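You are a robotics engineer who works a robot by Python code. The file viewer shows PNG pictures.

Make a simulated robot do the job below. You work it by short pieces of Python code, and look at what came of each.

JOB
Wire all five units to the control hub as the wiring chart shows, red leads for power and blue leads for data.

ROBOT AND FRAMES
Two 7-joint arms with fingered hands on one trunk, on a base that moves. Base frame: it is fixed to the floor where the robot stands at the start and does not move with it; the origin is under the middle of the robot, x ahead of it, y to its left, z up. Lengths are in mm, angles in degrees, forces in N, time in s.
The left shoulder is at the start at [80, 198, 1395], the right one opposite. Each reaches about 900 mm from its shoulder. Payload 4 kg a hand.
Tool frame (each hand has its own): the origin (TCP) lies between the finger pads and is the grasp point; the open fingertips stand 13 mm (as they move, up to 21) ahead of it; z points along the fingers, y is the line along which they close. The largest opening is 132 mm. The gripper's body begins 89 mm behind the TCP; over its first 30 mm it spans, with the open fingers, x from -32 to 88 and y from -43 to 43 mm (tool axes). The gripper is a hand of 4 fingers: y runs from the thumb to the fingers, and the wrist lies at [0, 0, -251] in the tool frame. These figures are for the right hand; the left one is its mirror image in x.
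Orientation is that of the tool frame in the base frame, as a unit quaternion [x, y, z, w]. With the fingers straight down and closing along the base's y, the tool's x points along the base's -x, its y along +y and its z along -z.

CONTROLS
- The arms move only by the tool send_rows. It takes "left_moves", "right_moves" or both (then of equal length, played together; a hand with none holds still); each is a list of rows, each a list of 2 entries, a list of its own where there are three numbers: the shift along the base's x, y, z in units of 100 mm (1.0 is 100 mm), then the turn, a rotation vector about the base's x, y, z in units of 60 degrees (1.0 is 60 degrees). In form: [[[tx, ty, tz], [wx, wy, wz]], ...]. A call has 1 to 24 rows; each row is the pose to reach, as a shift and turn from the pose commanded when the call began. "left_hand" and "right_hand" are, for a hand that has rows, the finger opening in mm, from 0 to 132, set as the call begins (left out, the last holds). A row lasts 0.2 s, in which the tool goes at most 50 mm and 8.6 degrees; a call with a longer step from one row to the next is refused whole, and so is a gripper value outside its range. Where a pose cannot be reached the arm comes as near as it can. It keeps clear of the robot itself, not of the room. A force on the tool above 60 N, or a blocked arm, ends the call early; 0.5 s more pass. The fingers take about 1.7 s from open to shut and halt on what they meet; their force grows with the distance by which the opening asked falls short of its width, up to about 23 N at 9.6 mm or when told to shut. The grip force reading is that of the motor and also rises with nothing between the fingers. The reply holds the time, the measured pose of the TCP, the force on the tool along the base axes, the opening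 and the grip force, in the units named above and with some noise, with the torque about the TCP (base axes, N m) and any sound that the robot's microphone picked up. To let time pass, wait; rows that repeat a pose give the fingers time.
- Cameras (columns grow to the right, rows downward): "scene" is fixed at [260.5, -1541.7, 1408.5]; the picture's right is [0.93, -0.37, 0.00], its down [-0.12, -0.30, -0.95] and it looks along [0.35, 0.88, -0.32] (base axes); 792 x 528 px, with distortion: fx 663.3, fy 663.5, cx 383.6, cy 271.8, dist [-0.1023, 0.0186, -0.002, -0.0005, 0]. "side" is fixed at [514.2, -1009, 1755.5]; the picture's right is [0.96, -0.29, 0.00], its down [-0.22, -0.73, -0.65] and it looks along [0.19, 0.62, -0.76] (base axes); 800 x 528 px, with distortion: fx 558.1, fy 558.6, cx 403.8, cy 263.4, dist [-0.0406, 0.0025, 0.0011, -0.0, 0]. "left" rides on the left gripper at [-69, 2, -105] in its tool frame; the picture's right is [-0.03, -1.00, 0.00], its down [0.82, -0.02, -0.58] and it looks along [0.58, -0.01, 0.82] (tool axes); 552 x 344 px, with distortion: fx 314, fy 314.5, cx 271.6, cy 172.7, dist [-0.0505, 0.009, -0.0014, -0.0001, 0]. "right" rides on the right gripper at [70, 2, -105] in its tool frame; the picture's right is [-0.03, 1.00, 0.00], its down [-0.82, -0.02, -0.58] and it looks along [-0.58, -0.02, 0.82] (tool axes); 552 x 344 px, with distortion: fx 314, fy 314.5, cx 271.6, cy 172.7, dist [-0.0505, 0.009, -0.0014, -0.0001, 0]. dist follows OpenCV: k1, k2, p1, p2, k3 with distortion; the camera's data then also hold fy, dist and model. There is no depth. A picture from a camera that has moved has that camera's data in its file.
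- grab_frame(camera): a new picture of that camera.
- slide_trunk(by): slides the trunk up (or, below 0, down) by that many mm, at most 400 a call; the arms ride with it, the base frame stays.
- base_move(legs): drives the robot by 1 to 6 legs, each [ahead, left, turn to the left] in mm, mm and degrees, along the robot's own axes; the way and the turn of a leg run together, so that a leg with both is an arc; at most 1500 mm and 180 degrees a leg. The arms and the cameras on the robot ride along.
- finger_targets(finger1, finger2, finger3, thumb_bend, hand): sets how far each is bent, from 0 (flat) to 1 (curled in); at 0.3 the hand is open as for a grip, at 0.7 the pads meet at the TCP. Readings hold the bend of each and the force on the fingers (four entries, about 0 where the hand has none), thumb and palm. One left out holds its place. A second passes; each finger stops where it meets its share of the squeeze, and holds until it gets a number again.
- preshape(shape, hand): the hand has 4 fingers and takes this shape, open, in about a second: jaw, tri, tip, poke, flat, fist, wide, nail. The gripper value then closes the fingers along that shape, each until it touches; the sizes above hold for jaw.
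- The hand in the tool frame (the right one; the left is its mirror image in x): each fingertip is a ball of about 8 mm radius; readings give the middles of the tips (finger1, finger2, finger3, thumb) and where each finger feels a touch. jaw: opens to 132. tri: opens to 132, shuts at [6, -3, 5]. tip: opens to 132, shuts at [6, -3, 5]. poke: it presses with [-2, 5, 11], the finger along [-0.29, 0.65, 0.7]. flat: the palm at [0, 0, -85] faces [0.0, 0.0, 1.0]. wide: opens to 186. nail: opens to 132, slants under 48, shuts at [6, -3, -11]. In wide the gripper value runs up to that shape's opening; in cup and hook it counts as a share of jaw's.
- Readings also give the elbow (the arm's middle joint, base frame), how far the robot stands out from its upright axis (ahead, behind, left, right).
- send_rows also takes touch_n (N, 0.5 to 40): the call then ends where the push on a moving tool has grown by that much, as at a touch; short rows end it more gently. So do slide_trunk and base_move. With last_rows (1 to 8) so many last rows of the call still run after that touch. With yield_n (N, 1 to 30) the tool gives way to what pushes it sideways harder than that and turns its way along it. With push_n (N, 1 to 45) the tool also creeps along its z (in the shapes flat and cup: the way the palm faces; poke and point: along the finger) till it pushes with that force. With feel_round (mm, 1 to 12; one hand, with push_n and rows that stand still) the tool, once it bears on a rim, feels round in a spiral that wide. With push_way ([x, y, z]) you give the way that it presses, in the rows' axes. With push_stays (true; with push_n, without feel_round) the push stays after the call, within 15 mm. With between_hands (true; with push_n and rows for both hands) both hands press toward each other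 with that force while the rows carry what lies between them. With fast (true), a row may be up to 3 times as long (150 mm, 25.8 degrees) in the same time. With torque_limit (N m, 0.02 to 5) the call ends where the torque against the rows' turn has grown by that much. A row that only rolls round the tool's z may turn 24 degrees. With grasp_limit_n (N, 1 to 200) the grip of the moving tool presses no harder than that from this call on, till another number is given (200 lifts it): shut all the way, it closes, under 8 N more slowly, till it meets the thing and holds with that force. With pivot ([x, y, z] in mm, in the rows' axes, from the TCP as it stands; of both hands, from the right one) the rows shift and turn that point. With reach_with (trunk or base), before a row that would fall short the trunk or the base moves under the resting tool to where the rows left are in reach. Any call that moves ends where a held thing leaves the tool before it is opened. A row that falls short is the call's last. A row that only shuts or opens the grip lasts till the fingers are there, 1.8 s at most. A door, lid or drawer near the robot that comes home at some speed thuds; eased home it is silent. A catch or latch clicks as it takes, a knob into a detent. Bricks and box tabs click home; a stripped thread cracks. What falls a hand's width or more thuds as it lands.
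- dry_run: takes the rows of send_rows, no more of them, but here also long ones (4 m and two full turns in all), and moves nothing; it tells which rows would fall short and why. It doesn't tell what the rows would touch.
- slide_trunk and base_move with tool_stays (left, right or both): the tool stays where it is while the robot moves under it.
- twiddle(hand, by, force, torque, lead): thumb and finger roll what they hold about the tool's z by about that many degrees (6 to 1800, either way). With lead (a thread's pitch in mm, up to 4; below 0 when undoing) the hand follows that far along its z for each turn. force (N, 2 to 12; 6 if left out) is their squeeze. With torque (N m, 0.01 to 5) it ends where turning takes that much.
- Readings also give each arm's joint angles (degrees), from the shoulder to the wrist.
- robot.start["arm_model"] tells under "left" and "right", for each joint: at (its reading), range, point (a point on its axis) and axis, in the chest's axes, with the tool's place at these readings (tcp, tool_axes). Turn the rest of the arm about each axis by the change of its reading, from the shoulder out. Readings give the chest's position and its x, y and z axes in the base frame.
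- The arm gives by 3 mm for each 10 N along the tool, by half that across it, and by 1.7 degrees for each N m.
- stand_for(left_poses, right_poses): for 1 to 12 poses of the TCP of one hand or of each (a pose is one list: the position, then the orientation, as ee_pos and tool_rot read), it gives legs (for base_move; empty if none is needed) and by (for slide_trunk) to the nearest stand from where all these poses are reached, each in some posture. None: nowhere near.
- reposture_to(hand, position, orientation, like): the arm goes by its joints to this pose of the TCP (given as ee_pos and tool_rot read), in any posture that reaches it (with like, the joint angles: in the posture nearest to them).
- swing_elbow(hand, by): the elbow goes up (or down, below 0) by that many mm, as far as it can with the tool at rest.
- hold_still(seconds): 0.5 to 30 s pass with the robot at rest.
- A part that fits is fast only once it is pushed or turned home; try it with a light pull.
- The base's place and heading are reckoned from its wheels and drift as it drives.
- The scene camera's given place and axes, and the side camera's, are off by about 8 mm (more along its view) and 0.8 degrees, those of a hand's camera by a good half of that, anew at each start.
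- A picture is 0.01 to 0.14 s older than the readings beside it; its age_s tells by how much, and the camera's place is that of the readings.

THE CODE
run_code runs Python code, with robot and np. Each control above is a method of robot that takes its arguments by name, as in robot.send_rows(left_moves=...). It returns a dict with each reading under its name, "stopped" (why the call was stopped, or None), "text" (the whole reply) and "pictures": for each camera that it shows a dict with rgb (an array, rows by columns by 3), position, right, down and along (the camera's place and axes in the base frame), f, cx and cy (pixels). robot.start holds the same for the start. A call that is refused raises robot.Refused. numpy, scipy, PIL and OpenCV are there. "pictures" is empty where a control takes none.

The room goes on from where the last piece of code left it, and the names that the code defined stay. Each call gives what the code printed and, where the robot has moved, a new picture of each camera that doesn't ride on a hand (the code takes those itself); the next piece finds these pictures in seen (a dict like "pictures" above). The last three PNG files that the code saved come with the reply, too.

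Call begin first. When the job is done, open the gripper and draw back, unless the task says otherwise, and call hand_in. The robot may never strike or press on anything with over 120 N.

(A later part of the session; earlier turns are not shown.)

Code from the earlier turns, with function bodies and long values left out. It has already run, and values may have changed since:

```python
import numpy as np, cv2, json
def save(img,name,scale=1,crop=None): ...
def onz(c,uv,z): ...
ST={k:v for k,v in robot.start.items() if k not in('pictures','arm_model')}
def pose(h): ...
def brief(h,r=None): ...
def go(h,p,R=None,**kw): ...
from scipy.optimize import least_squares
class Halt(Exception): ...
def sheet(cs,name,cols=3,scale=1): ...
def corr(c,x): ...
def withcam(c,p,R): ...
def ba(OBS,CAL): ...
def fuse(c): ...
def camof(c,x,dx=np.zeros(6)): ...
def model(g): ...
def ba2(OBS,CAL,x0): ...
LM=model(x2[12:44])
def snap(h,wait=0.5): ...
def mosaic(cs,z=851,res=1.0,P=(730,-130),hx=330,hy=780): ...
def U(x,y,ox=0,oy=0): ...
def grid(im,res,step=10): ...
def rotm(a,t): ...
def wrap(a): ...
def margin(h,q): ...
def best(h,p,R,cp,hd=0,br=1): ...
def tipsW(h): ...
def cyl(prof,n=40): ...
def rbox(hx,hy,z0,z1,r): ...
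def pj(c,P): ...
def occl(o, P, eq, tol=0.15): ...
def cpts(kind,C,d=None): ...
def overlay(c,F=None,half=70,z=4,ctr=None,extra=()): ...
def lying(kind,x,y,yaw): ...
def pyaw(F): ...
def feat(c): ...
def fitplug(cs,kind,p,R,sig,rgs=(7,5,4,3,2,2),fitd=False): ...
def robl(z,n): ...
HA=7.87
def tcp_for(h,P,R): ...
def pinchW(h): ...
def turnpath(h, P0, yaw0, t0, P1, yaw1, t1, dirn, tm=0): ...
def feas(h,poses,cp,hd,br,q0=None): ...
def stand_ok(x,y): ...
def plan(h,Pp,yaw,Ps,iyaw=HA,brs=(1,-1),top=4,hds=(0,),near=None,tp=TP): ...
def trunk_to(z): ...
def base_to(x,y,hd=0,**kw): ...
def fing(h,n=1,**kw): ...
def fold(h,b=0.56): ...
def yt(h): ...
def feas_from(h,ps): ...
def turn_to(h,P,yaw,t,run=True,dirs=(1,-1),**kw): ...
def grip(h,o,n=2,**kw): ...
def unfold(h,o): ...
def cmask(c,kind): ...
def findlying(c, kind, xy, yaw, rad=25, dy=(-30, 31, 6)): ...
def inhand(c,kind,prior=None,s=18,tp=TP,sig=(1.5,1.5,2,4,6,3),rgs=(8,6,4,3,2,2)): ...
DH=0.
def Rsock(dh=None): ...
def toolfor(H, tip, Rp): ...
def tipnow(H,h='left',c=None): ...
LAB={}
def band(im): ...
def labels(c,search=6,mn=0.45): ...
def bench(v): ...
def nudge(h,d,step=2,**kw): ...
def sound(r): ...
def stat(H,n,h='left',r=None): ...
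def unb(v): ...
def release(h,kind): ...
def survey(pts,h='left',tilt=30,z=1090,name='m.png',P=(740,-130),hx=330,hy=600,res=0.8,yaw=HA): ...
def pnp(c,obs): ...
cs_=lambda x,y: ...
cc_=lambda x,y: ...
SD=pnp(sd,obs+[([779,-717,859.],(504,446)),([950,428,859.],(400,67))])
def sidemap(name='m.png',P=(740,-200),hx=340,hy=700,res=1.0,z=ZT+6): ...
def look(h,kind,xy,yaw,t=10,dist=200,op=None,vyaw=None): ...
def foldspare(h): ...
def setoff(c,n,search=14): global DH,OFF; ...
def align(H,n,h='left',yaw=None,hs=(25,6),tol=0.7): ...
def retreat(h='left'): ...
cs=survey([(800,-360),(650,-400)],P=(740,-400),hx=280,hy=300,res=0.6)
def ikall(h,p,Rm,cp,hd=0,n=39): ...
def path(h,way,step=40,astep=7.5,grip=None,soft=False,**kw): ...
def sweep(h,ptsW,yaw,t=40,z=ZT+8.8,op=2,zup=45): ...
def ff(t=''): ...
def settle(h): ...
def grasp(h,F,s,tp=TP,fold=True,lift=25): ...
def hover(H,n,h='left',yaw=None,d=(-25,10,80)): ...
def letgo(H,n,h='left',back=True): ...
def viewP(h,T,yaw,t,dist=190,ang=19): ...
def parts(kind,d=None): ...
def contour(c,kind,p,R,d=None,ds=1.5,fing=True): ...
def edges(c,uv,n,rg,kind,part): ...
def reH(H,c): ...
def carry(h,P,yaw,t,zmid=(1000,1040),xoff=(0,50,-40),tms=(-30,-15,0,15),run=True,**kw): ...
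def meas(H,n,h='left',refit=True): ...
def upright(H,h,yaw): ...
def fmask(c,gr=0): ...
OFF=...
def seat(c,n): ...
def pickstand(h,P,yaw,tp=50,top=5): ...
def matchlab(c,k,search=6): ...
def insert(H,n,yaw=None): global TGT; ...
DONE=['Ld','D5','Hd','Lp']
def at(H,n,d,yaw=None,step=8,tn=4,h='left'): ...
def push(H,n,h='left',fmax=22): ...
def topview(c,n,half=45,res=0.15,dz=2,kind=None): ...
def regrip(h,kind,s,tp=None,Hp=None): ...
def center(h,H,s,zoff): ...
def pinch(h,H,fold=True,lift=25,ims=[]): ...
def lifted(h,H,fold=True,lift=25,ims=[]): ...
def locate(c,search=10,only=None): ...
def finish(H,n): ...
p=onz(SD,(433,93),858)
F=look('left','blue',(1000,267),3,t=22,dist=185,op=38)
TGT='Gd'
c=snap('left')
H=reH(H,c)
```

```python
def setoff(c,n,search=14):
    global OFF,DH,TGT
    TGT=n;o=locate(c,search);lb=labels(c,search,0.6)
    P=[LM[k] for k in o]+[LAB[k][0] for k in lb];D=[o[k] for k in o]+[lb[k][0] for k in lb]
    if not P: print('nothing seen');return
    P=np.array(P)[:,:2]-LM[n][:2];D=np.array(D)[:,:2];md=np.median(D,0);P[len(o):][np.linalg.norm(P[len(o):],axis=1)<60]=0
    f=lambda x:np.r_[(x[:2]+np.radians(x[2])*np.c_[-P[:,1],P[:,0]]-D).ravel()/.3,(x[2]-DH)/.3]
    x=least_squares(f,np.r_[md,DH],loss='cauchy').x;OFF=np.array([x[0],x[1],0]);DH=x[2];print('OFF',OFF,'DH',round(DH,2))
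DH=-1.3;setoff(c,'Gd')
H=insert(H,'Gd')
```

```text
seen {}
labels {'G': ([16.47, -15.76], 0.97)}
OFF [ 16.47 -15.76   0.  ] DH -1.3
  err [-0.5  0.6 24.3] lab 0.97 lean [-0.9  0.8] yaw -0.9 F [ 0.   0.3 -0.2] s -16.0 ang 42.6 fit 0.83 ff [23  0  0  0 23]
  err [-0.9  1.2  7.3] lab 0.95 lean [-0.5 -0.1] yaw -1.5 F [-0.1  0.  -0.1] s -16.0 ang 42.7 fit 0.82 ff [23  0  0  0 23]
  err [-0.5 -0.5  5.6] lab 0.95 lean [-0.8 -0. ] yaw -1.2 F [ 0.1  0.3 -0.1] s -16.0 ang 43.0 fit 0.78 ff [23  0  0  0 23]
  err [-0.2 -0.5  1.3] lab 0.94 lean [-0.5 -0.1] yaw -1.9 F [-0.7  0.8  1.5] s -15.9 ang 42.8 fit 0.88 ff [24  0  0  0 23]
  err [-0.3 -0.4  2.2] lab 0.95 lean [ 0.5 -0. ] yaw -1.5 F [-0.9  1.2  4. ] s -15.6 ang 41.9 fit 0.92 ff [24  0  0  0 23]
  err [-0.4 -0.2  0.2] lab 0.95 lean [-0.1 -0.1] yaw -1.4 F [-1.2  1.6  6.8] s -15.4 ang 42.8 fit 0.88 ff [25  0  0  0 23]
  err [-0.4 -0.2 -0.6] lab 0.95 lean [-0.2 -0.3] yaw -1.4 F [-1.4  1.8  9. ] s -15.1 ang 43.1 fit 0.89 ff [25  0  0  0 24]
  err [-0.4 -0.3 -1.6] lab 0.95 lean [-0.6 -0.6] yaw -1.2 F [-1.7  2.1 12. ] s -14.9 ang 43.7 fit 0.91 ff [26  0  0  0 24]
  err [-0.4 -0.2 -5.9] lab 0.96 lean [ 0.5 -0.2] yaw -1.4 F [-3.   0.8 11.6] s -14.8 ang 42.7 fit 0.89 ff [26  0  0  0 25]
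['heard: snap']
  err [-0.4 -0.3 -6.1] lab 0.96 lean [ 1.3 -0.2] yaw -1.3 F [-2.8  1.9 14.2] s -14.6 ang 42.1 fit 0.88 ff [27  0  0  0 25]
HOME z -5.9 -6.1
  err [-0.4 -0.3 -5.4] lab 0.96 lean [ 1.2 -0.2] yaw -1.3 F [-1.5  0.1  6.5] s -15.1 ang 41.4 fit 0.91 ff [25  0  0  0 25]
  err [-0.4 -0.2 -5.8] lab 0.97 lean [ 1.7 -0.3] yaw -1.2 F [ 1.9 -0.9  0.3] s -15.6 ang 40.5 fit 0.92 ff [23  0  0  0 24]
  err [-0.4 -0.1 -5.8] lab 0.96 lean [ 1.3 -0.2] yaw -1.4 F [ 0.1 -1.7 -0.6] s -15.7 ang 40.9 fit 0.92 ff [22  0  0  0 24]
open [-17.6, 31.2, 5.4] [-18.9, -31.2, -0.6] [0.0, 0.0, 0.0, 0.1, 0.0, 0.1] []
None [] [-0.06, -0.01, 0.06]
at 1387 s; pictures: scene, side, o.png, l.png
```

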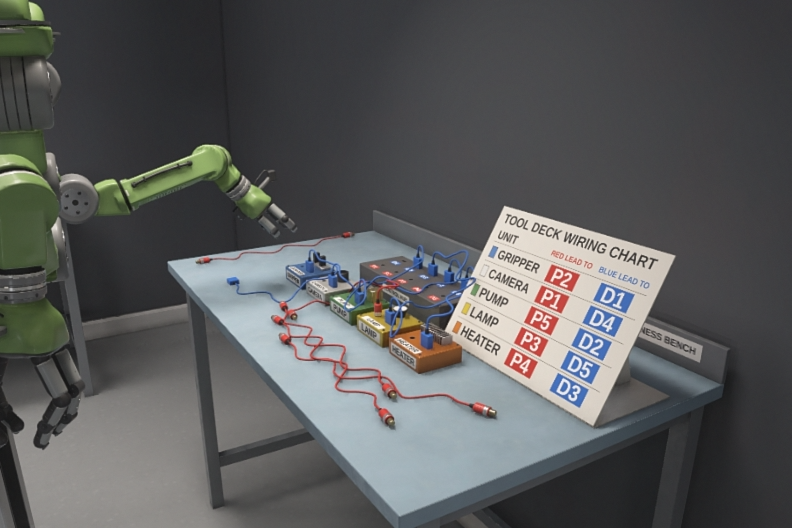

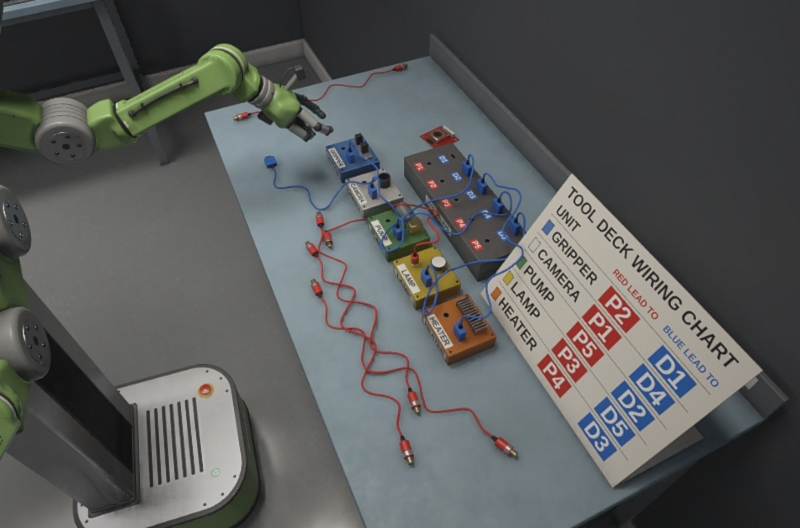

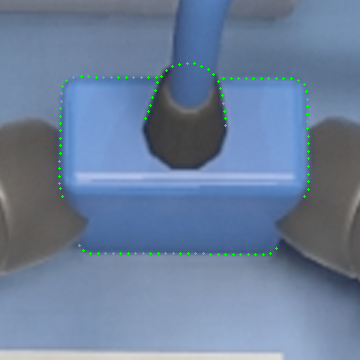

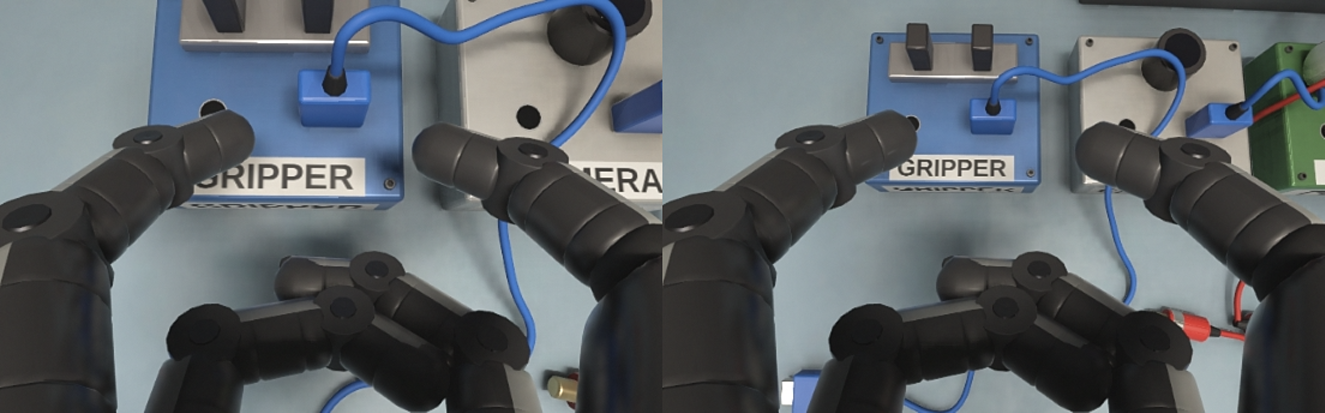

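```python
import inspect
names=[k for k,v in globals().items() if hasattr(v,'__code__') and v.__module__ in (None,'__main__','builtins',globals().get('__name__'))]
go('left',pose('left')[0]+[-20,0,60]);unfold('left',38)
print(pinchW('left'),yt('left'))
sidemap()
print({k:np.round(v,0).tolist() for k,v in LM.items()})
```

```text
[ 651.81    2.56 1066.39] (np.float64(-174.50407106216602), np.float64(-42.221108536870425))
{'P1': [866.0, -69.0, 909.0], 'D1': [927.0, -61.0, 909.0], 'P2': [875.0, -135.0, 909.0], 'D2': [936.0, -126.0, 909.0], 'P3': [884.0, -200.0, 909.0], 'D3': [945.0, -192.0, 909.0], 'P4': [893.0, -266.0, 909.0], 'D4': [954.0, -257.0, 909.0], 'P5': [902.0, -331.0, 909.0], 'D5': [963.0, -322.0, 909.0], 'Gp': [694.0, 73.0, 885.0], 'Gd': [701.0, 23.0, 885.0], 'Cp': [712.0, -61.0, 885.0], 'Cd': [719.0, -111.0, 885.0], 'Up': [731.0, -195.0, 885.0], 'Ud': [738.0, -245.0, 885.0], 'Lp': [749.0, -329.0, 885.0], 'Ld': [756.0, -379.0, 885.0], 'Hp': [768.0, -463.0, 885.0], 'Hd': [775.0, -512.0, 885.0]}
at 1396 s; pictures: scene, side, m.png
```

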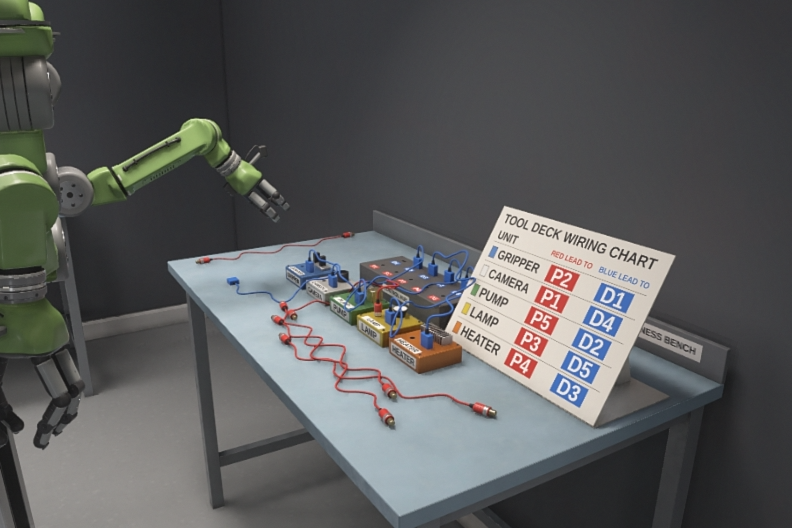

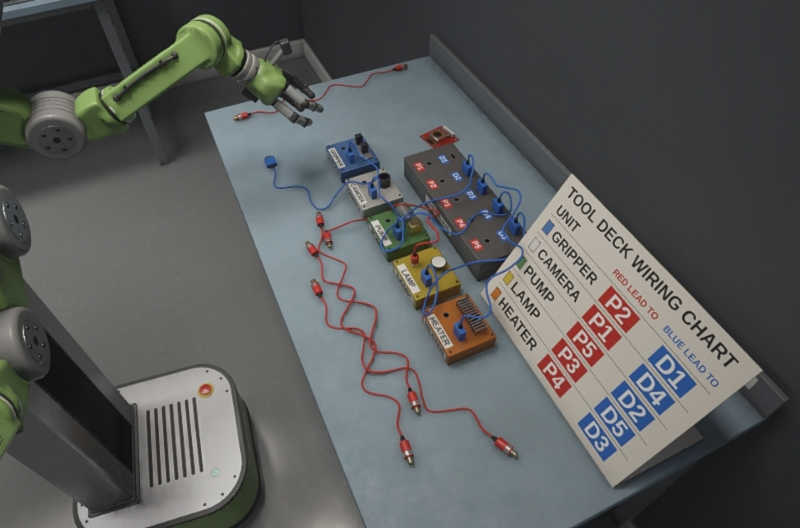

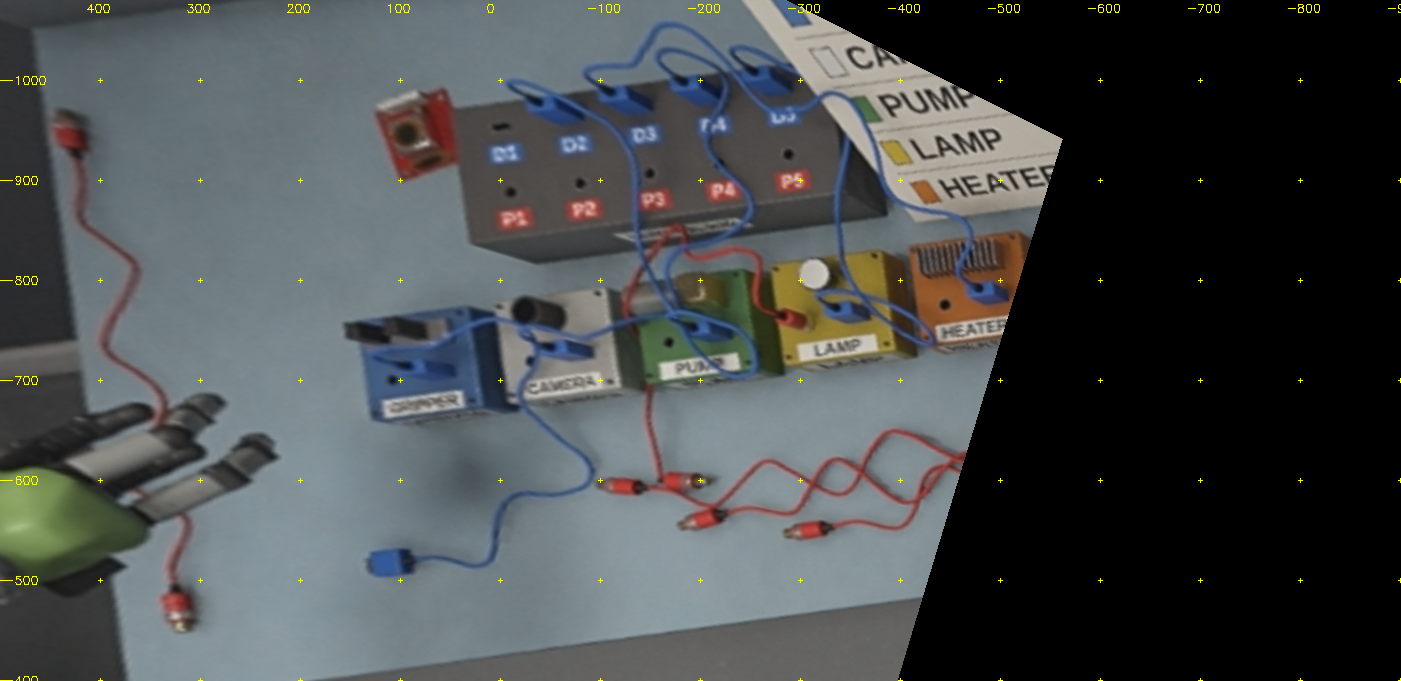

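```python
p=np.array([517,110,858.])
res=plan('left',p+OFF,93,LM['D1']+OFF,brs=(-1,),top=8,tp=53)
print(ST['robot x, y, heading'],ST['chest position'],ST['left_joints'] if 'left_joints' in ST else [k for k in ST])
```

```text
left br -1 cands 45 [(30.6, 32, 150, -360, 1420, 0, -1, 1), (26.5, 32, 150, -430, 1380, 0, -1, 1), (24.8, 37, 200, -570, 1330, 0, -1, 1), (24.6, 31, 150, -360, 1380, 0, -1, 1), (24.5, 30, 150, -290, 1420, 0, -1, 1), (23.6, 27, 250, -500, 1380, 0, -1, 1), (22.6, 28, 200, -570, 1380, 0, -1, 1), (18.3, 24, 200, -360, 1380, 0, -1, 1)]
[48.3, -235.9, 0.2] [50.2, -238.6, 1373.9] ['stopped', 'text', 'time', 'left_ee_pos', 'left_tool_rot', 'left_wrist_force', 'left_wrist_torque', 'left_opening', 'left_gripper_force', 'left_shape', 'left_bend', 'left_finger forces', 'left_fingertips', 'left_joint angles', 'left_elbow', 'right_ee_pos', 'right_tool_rot', 'right_wrist_force', 'right_wrist_torque', 'right_opening', 'right_gripper_force', 'right_shape', 'right_bend', 'right_finger forces', 'right_fingertips', 'right_joint angles', 'right_elbow', 'trunk travel left (down, up)', 'robot x, y, heading', 'stands out', 'chest position', 'chest axes', 'left_mean force', 'right_mean force', "left joints allow a turn about the tool's z of", 'right hand out of reach, approached as far as the arm can', "right joints allow a turn about the tool's z of", 'left hand out of reach, approached as far as the arm can', 'left_touch', 'stopped in row 10 (left hand)', 'stopped in row 8 (left hand)', 'stopped in row 6 (left hand)', 'stopped in row 12 (left hand)', 'heard', 'stops so far', 'stopped in row 9 (left hand)', 'stopped in row 3 (left hand)', 'stopped in row 7 (left hand)']
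at 1396 s; pictures: none, as the robot has not moved
```

```python
trunk_to(1415);base_to(150,-360)
print(pinchW('left'))
T=p+OFF
carry('left',viewP('left',T,93,20)+[0,0,70],93,20,zmid=(1060,1100))
F=look('left','blue',p[:2],93,t=20,op=38)
save(F['c'],'l.png',1.5);save(overlay(F['c'],F,60,3),'o.png')
```

```text
base [148.5, -361.2, 0.0] chest [151.6, -366.5, 1413.8]
[ 753.32 -124.61 1106.26]
carry [[16.1, -92.7, -30.0, 1060.0, 50.0, 0.0], [14.1, -92.7, -30.0, 1060.0, 0.0, 0.2]]
turn [(22, 0, 0)]
lying [535.75 110.13 858.12] 96.3 score 0.9 0.19 0.96
at 1409 s; pictures: scene, side, l.png, o.png
```

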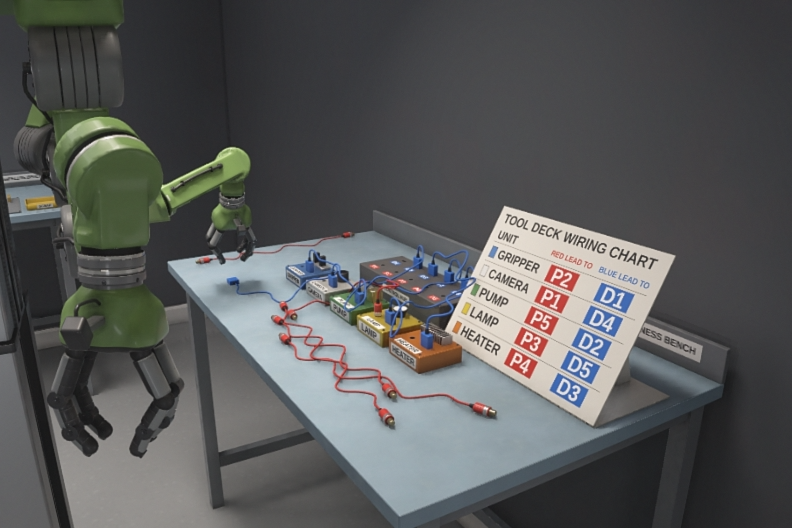

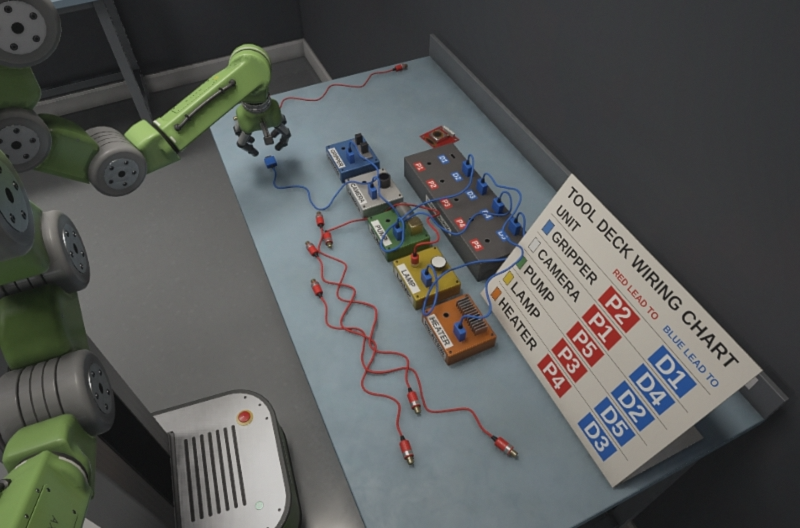

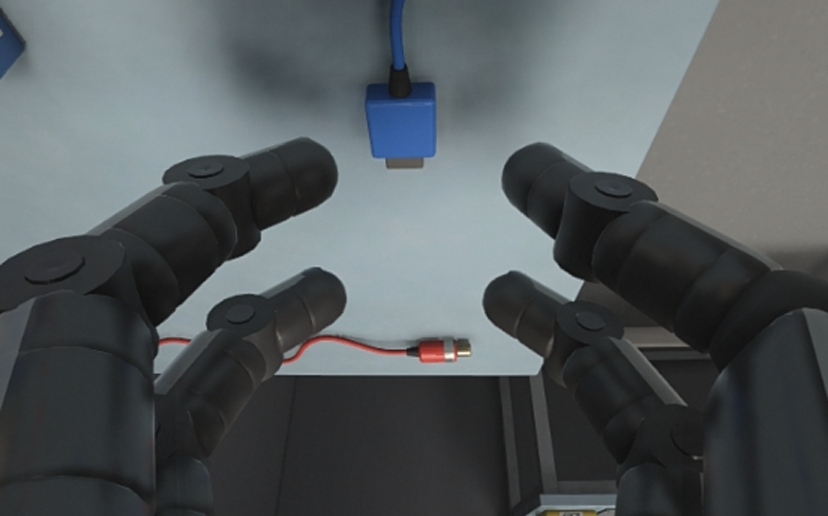

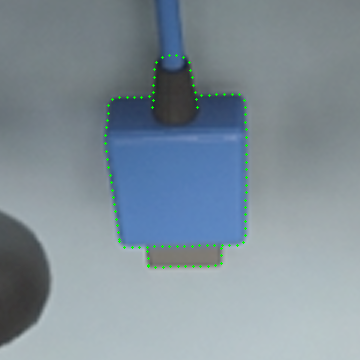

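```python
H=grasp('left',F,18.5,53)
print(ST['left_finger forces'],pinchW('left'))
```

```text
turn [(32, 4, 0)]
pre [-0.43  0.9  -0.46] 96.2 0.15 0.92
down False [1.94 1.65 0.5 ] [0.0, 0.0, 0.0, 0.0, 0.0, 0.1]
inhand pinch in plug [ -3.71  -1.03 -19.51] ang 36.0 side -0.1 roll -0.0 0.17 0.88 [0.04 0.03 0.17 0.19 0.13 0.16]
inhand pinch in plug [ -2.85   0.14 -17.9 ] ang 36.1 side -0.1 roll -0.0 0.23 0.9 [0.04 0.04 0.18 0.2  0.13 0.16]
grip [22.9, 0.0, 0.1, 0.0, 23.0, 0.1] 23.4 [-18.0, 17.7, 5.4] [-17.9, -18.5, 5.0] 5.7 -3.8
grip [22.9, 0.1, 0.0, 0.0, 22.7, 0.2] 23.0 [-18.3, 18.4, 4.6] [-17.9, -18.5, 5.0] 5.7 -3.8
fold [17.9, 8.7, -15.9] [22.6, 0.1, 0.0, 0.0, 22.6, 0.1]
inhand pinch in plug [ -2.4   -1.07 -16.96] ang 36.4 side -1.2 roll -0.3 0.33 0.86 [0.06 0.07 0.23 0.31 0.15 0.17]
[22.6, 0.0, 0.1, 0.0, 22.7, 0.0] [536.25  91.65 884.5 ]
at 1442 s; pictures: scene, side, o.png
```

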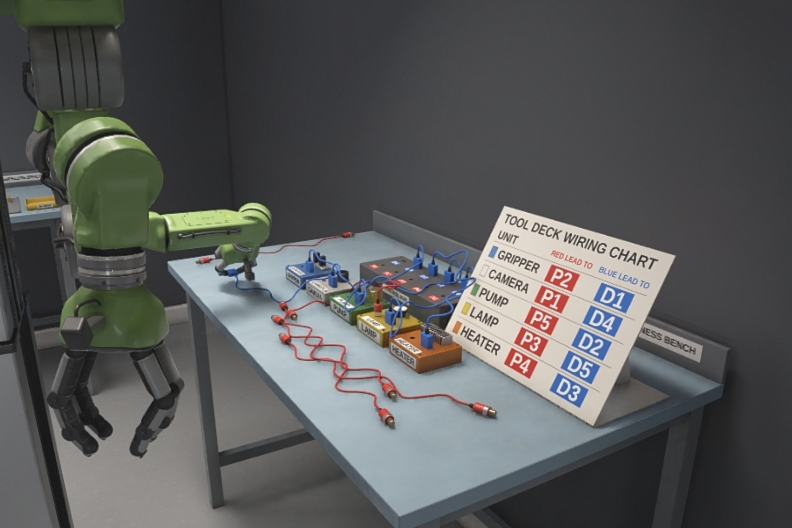

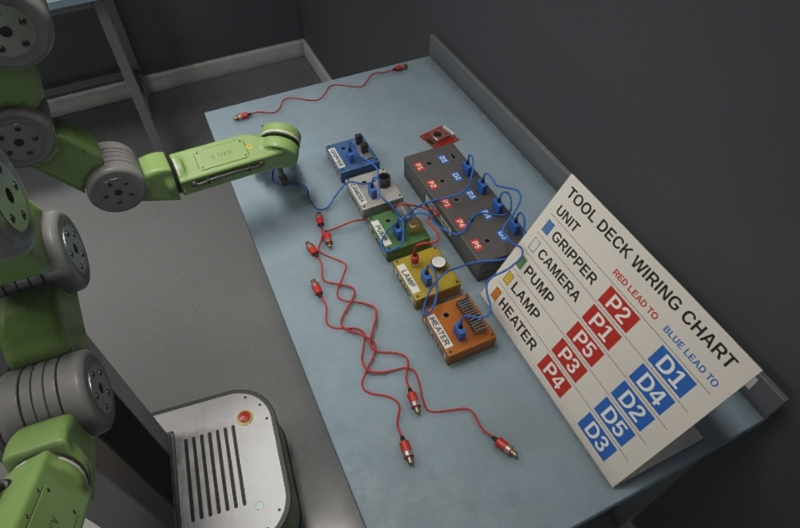

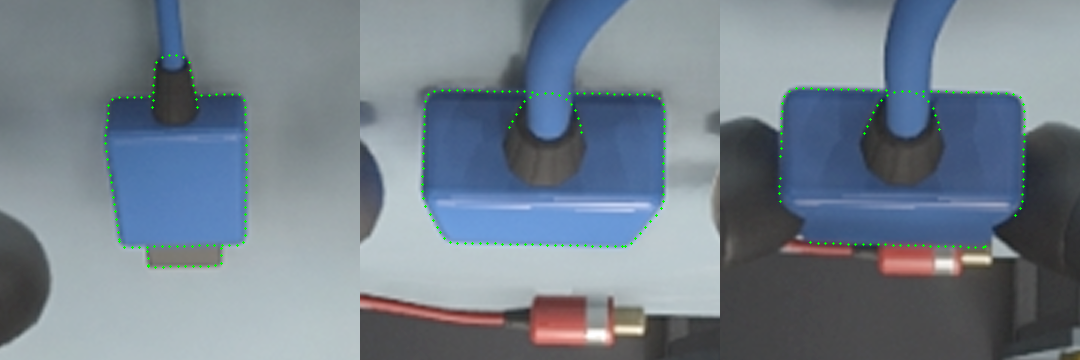

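```python
go('left',pose('left')[0]+[0,0,80],step=15)
carry('left',LM['D1']+OFF+unb([-60,10,170]),HA+180,-38,zmid=(1090,1130))
print(ST['left_finger forces'],ST['left_wrist_force'])
c=snap('left');save(c,'l.png',1.5)
```

```text
carry [[15.1, 91.7, -30.0, 1090.0, 50.0, 0.0], [15.5, 91.7, -30.0, 1090.0, 50.0, -0.2]]
[22.8, 0.1, 0.1, 0.1, 22.8, 0.0] [0.5, -0.3, -0.2]
at 1453 s; pictures: scene, side, l.png
```

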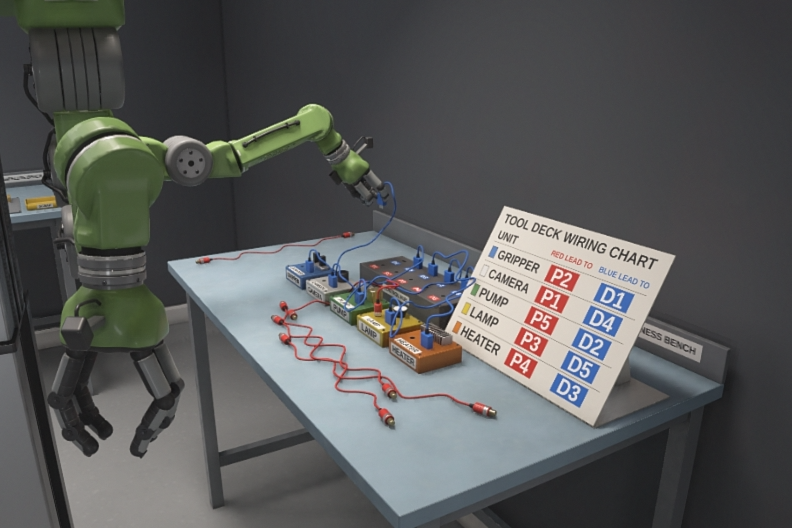

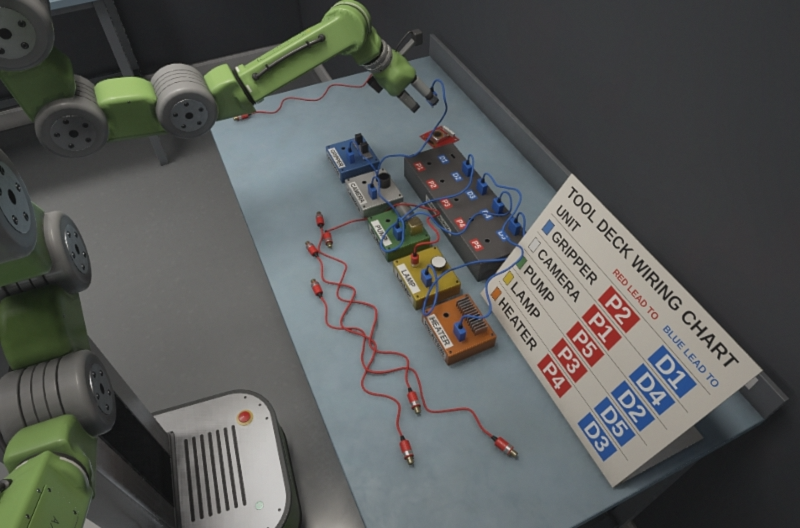

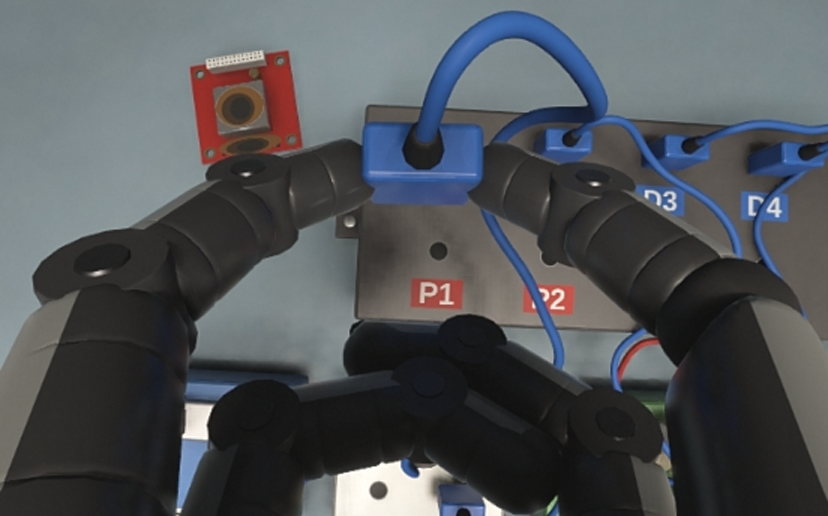

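```python
TGT='D1';H=hover(H,'D1',d=(-25,15,85))
```

```text
inhand pinch in plug [ -2.43  -0.86 -16.64] ang 38.9 side -0.3 roll -0.3 0.46 0.85 [0.05 0.06 0.2  0.28 0.15 0.2 ]
seen {}
labels {'D1': ([16.35, -24.0], 0.9), 'P2': ([14.28, -21.94], 0.82)}
OFF [ 16.3  -23.96   0.  ] DH -1.46
at 1455 s; pictures: scene, side, v.png
```

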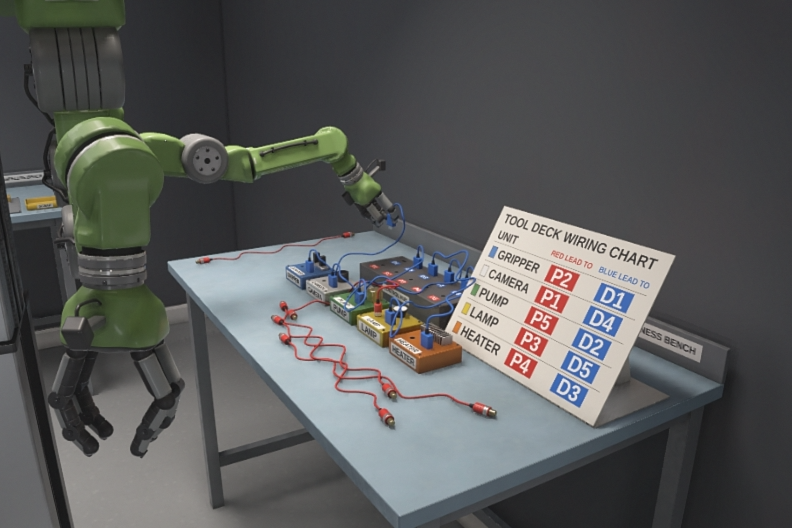

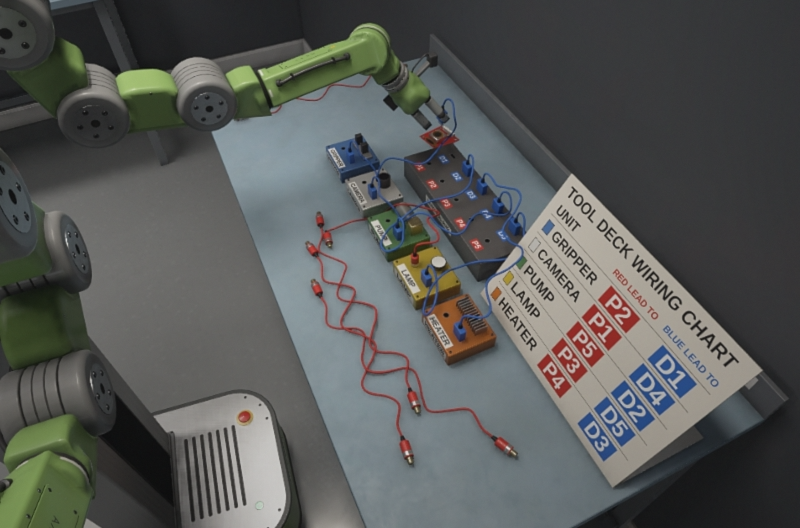

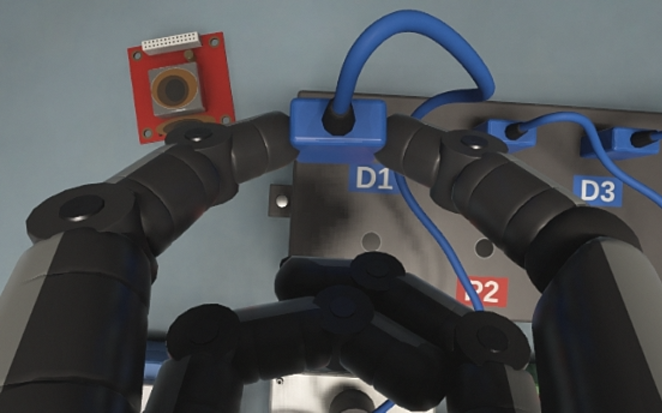

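```python
H=align(H,'D1')
```

```text
err [-0.8  1.5 24.9] lab 0.85 lean [0.1 0.3] yaw -1.4 F [-0.   0.2 -0.2] s -16.6 ang 39.0 fit 0.91 ff [23  0  0  0 23]
  err [-0.7 -1.5  6.6] lab 0.81 lean [ 0.2 -0.3] yaw -1.4 F [ 0.   0.  -0.2] s -16.6 ang 38.5 fit 0.92 ff [23  0  0  0 23]
  err [0.2 0.1 6.6] lab 0.81 lean [-0.6  0. ] yaw -1.2 F [ 0.1 -0.3 -0.5] s -16.6 ang 39.3 fit 0.84 ff [23  0  0  0 23]
  err [-0.4 -0.6  5.6] lab 0.81 lean [ 0.5 -0.4] yaw -1.3 F [-0.4 -0.1  0. ] s -16.6 ang 38.3 fit 0.92 ff [23  0  0  0 23]
at 1464 s; pictures: scene, side, l.png, o.png
```

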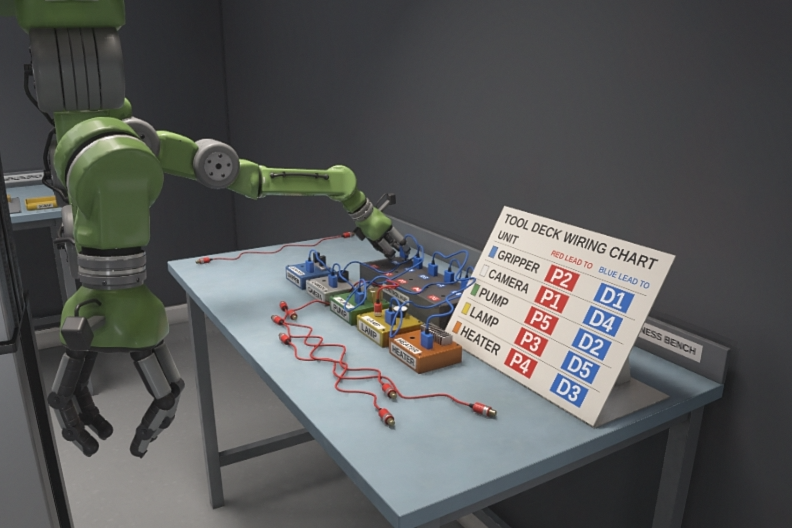

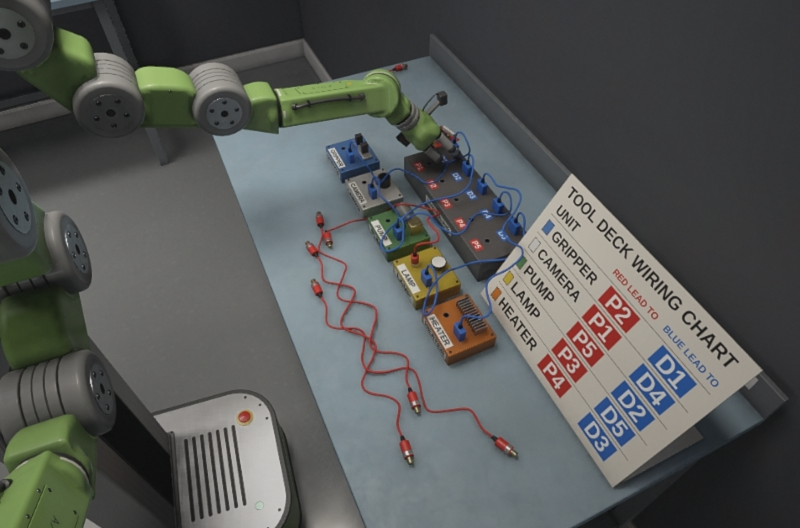

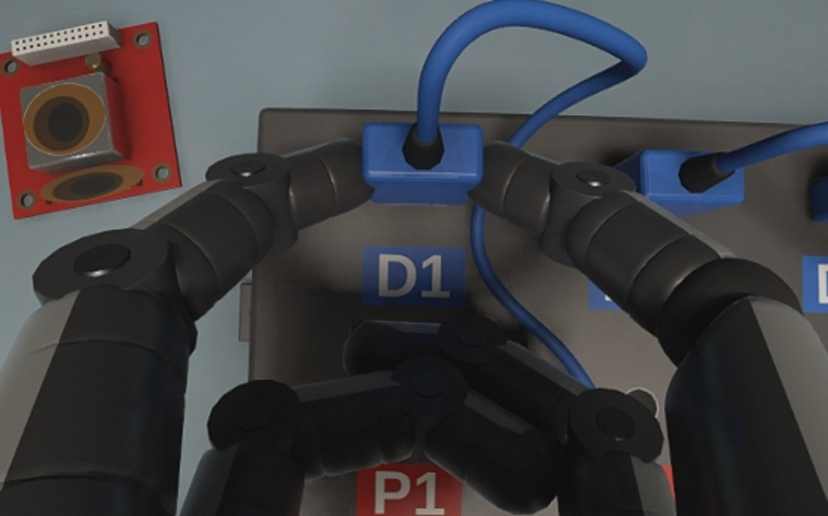

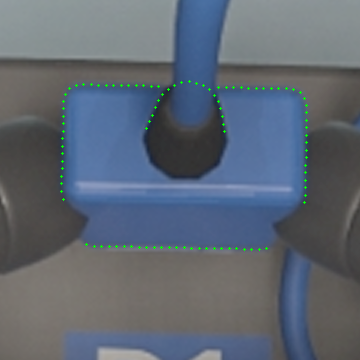

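```python
c=snap('left');save(topview(c,'D1'),'t.png')
```

```text
at 1465 s; pictures: scene, side, t.png
```

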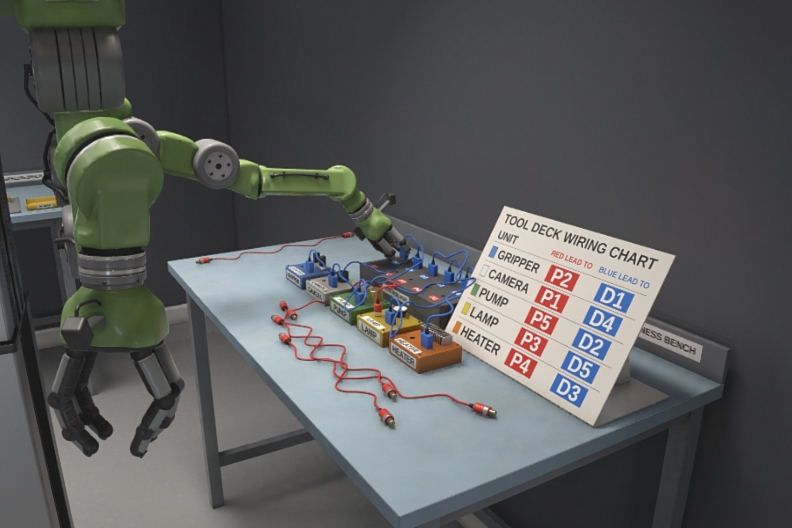

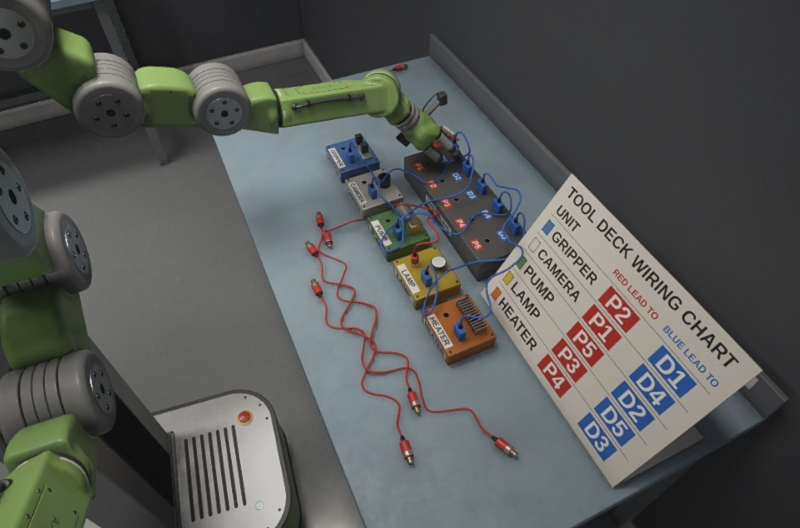

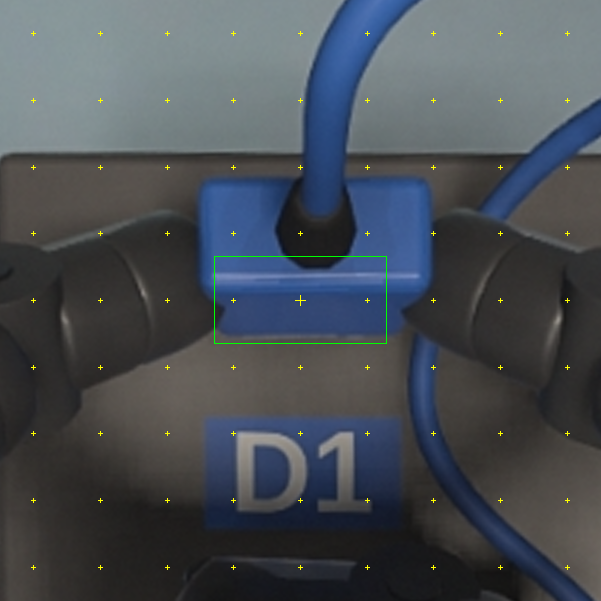

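```python
finish(H,'D1');print(DONE)
```

```text
err [-0.5 -0.8  1.6] lab 0.78 lean [ 0.4 -0.3] yaw -1.3 F [-0.1  0.7  0.9] s -16.5 ang 38.3 fit 0.92 ff [24  0  0  0 23]
  err [-0.5 -0.4  1.9] lab 0.78 lean [ 0.1 -0.4] yaw -1.1 F [-1.2  1.1  5.1] s -16.1 ang 39.2 fit 0.92 ff [24  0  0  0 24]
  err [-0.4 -0.2  0. ] lab 0.76 lean [-0.  -0.3] yaw -1.0 F [-1.1  0.2  6.2] s -16.0 ang 39.3 fit 0.93 ff [24  0  0  0 24]
  err [-0.4 -0.2 -0.7] lab 0.77 lean [-1.7  0.3] yaw -1.2 F [-1.7  1.6  8.6] s -15.8 ang 41.1 fit 0.92 ff [26  0  0  0 24]
  err [-0.4 -0.3 -2.3] lab 0.74 lean [-1.8  0.2] yaw -1.1 F [-2.4  2.  12.1] s -15.5 ang 41.6 fit 0.93 ff [27  0  0  0 25]
  err [-0.4 -0.2 -6.2] lab 0.76 lean [ 1.1 -0. ] yaw -0.8 F [-0.7  1.6 11.3] s -15.4 ang 38.6 fit 0.93 ff [26  0  0  0 25]
['heard: snap']
  err [-0.4 -0.3 -6.4] lab 0.76 lean [ 1.2 -0. ] yaw -0.9 F [-1.1  1.9 13.4] s -15.2 ang 38.7 fit 0.92 ff [27  0  0  0 25]
HOME z -6.2 -6.4
  err [-0.5 -0.4 -5.4] lab 0.77 lean [ 1.3 -0.4] yaw -0.9 F [1.2 0.8 5.3] s -15.8 ang 37.9 fit 0.9 ff [25  0  0  0 24]
  err [-0.4 -0.4 -5.9] lab 0.76 lean [ 1.3 -0.4] yaw -0.8 F [ 2.2 -0.5  2. ] s -16.1 ang 37.6 fit 0.91 ff [24  0  0  0 24]
  err [-0.4 -0.4 -5.4] lab 0.77 lean [ 1.9 -0.4] yaw -0.9 F [ 2.8 -1.  -0.4] s -16.3 ang 36.8 fit 0.9 ff [23  0  0  0 24]
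open [-17.9, 31.2, 4.6] [-18.9, -30.0, 0.3] [0.0, 0.0, 0.1, 0.0, 0.1, 0.0] []
None [] [0.26, 0.25, -0.13]
['Ld', 'D5', 'Hd', 'Lp', 'Cd', 'D4', 'D3', 'Ud', 'D2', 'Gd', 'D1']
at 1490 s; pictures: scene, side, o.png, l.png
```

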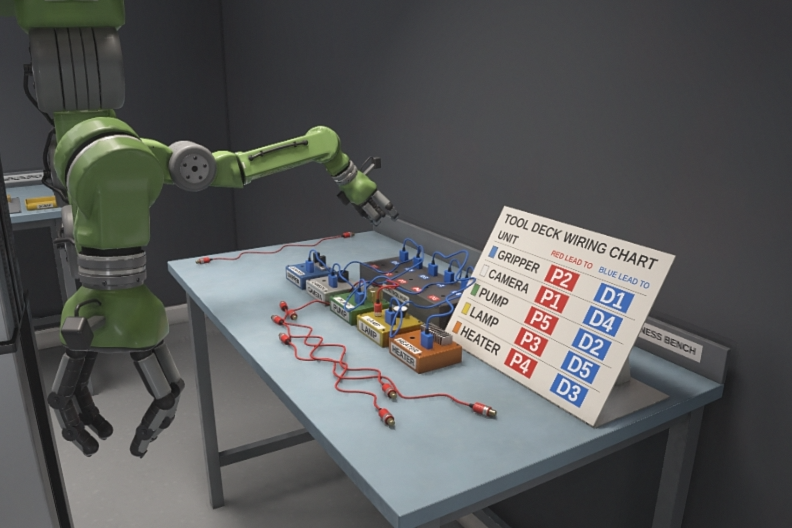

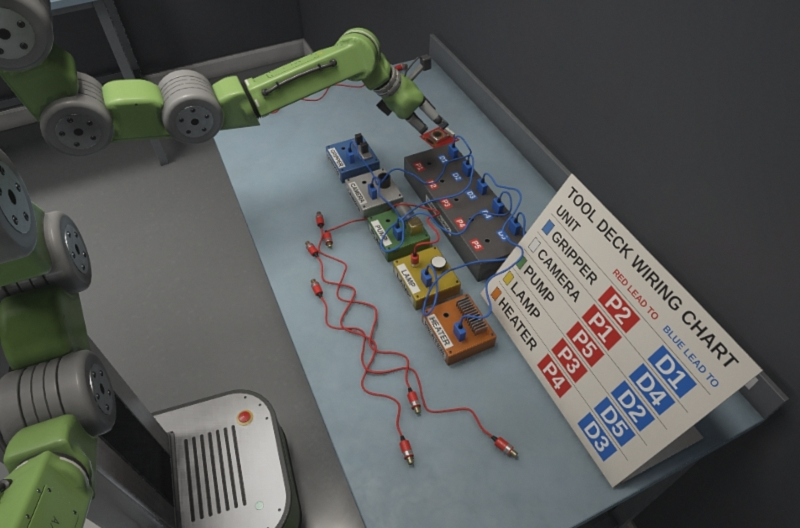

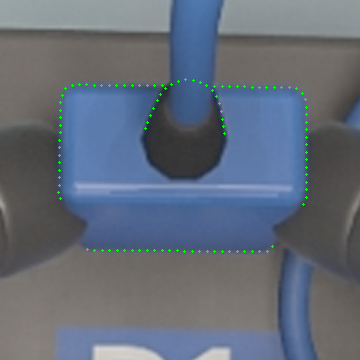

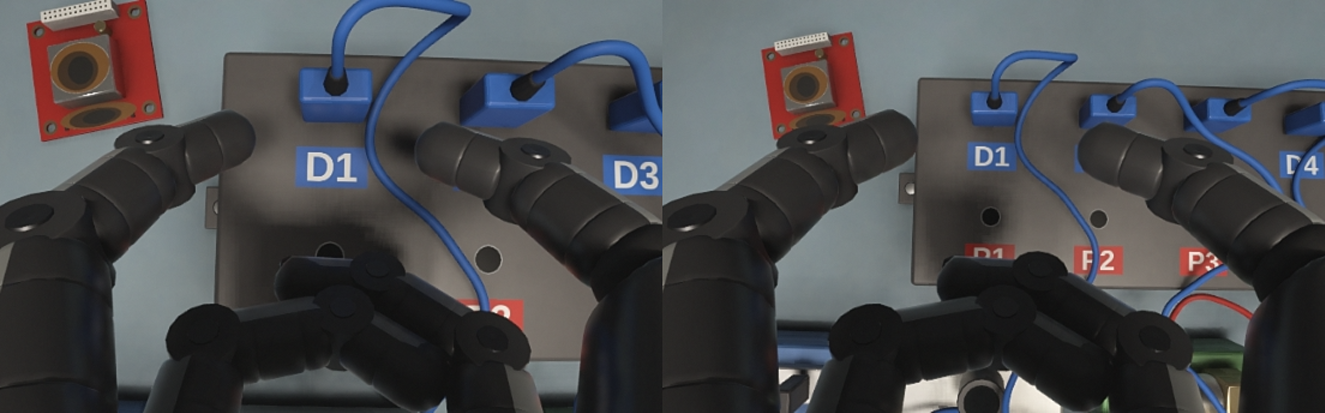

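```python
go('left',pose('left')[0]+[-20,0,60]);unfold('left',100)
cs=survey([(850,-90),(850,-280),(700,-420),(690,-250),(690,-60)],z=1070,P=(760,-240),hx=290,hy=420,res=0.6)
sheet(cs[:4],'l.png',2,1.3)
```

```text
turn [(47, 1, 0)]
turn [(30, 0, 0)]
turn [(4, 0, 0)]
turn [(5, 0, 0)]
turn [(19, 0, 0)]
left t 1512.2 pos [ 671.  -123.6 1065.8] z [ 0.49  0.07 -0.87] y [-0.14  0.99  0.  ] F [0.9, -0.5, 0.6] open 96.5 ff [0.0, 0.0, 0.1, 0.0, 0.1, 0.0] J [4.5, -44.3, 90.2, 70.3, 30.9, -104.1, 125.6] stop stopped in row 9 (left hand): the arm was blocked (arm near the robot's body); the commanded pose is now the measured one
Traceback (most recent call last):
  File "code119", line 2, in <module>
    cs=survey([(850,-90),(850,-280),(700,-420),(690,-250),(690,-60)],z=1070,P=(760,-240),hx=290,hy=420,res=0.6)
  File "code43", line 17, in survey
    turn_to(h,[x,y,z],yaw+180,-tilt);cs.append(snap(h))
    ~~~~~~~^^^^^^^^^^^^^^^^^^^^^^^^^
  File "code26", line 31, in turn_to
    if run: return path(h,o[0][4][1:],**kw)
                   ~~~~^^^^^^^^^^^^^^^^^^^^
  File "code52", line 23, in path
    brief(h); raise Halt('STOP '+str(r['stopped']))
              ^^^^^^^^^^^^^^^^^^^^^^^^^^^^^^^^^^^^^
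Halt: STOP stopped in row 9 (left hand): the arm was blocked (arm near the robot's body); the commanded pose is now the measured one
at 1512 s; pictures: scene, side
```

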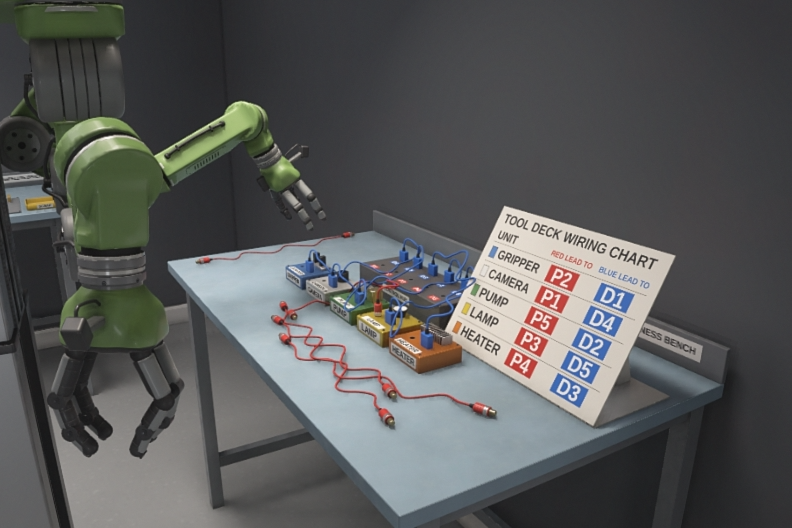

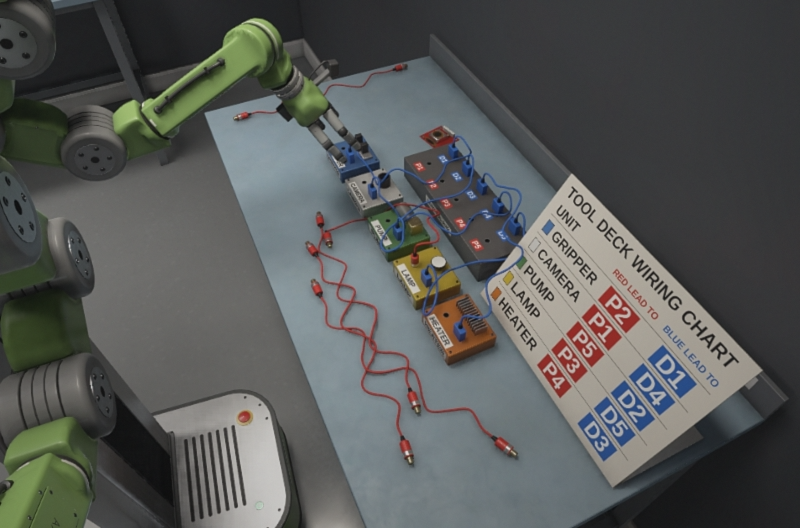

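```python
c0=snap('left')
turn_to('left',[760,-200,1070],HA+180,-30)
base_to(30,-360)
cs=survey([(690,-60),(850,-90),(850,-280),(690,-250),(720,-420)],z=1070,P=(760,-240),hx=290,hy=420,res=0.6)
sheet(cs[:4],'l.png',2,1.3)
```

```text
turn [(22, 0, 0)]
base [26.8, -361.4, 0.0] chest [25.6, -362.7, 1391.8]
turn [(31, 0, 0)]
turn [(31, 0, 0)]
turn [(28, 0, 0)]
turn [(29, 0, 0)]
turn [(13, 0, 0)]
at 1533 s; pictures: scene, side, m.png, l.png
```

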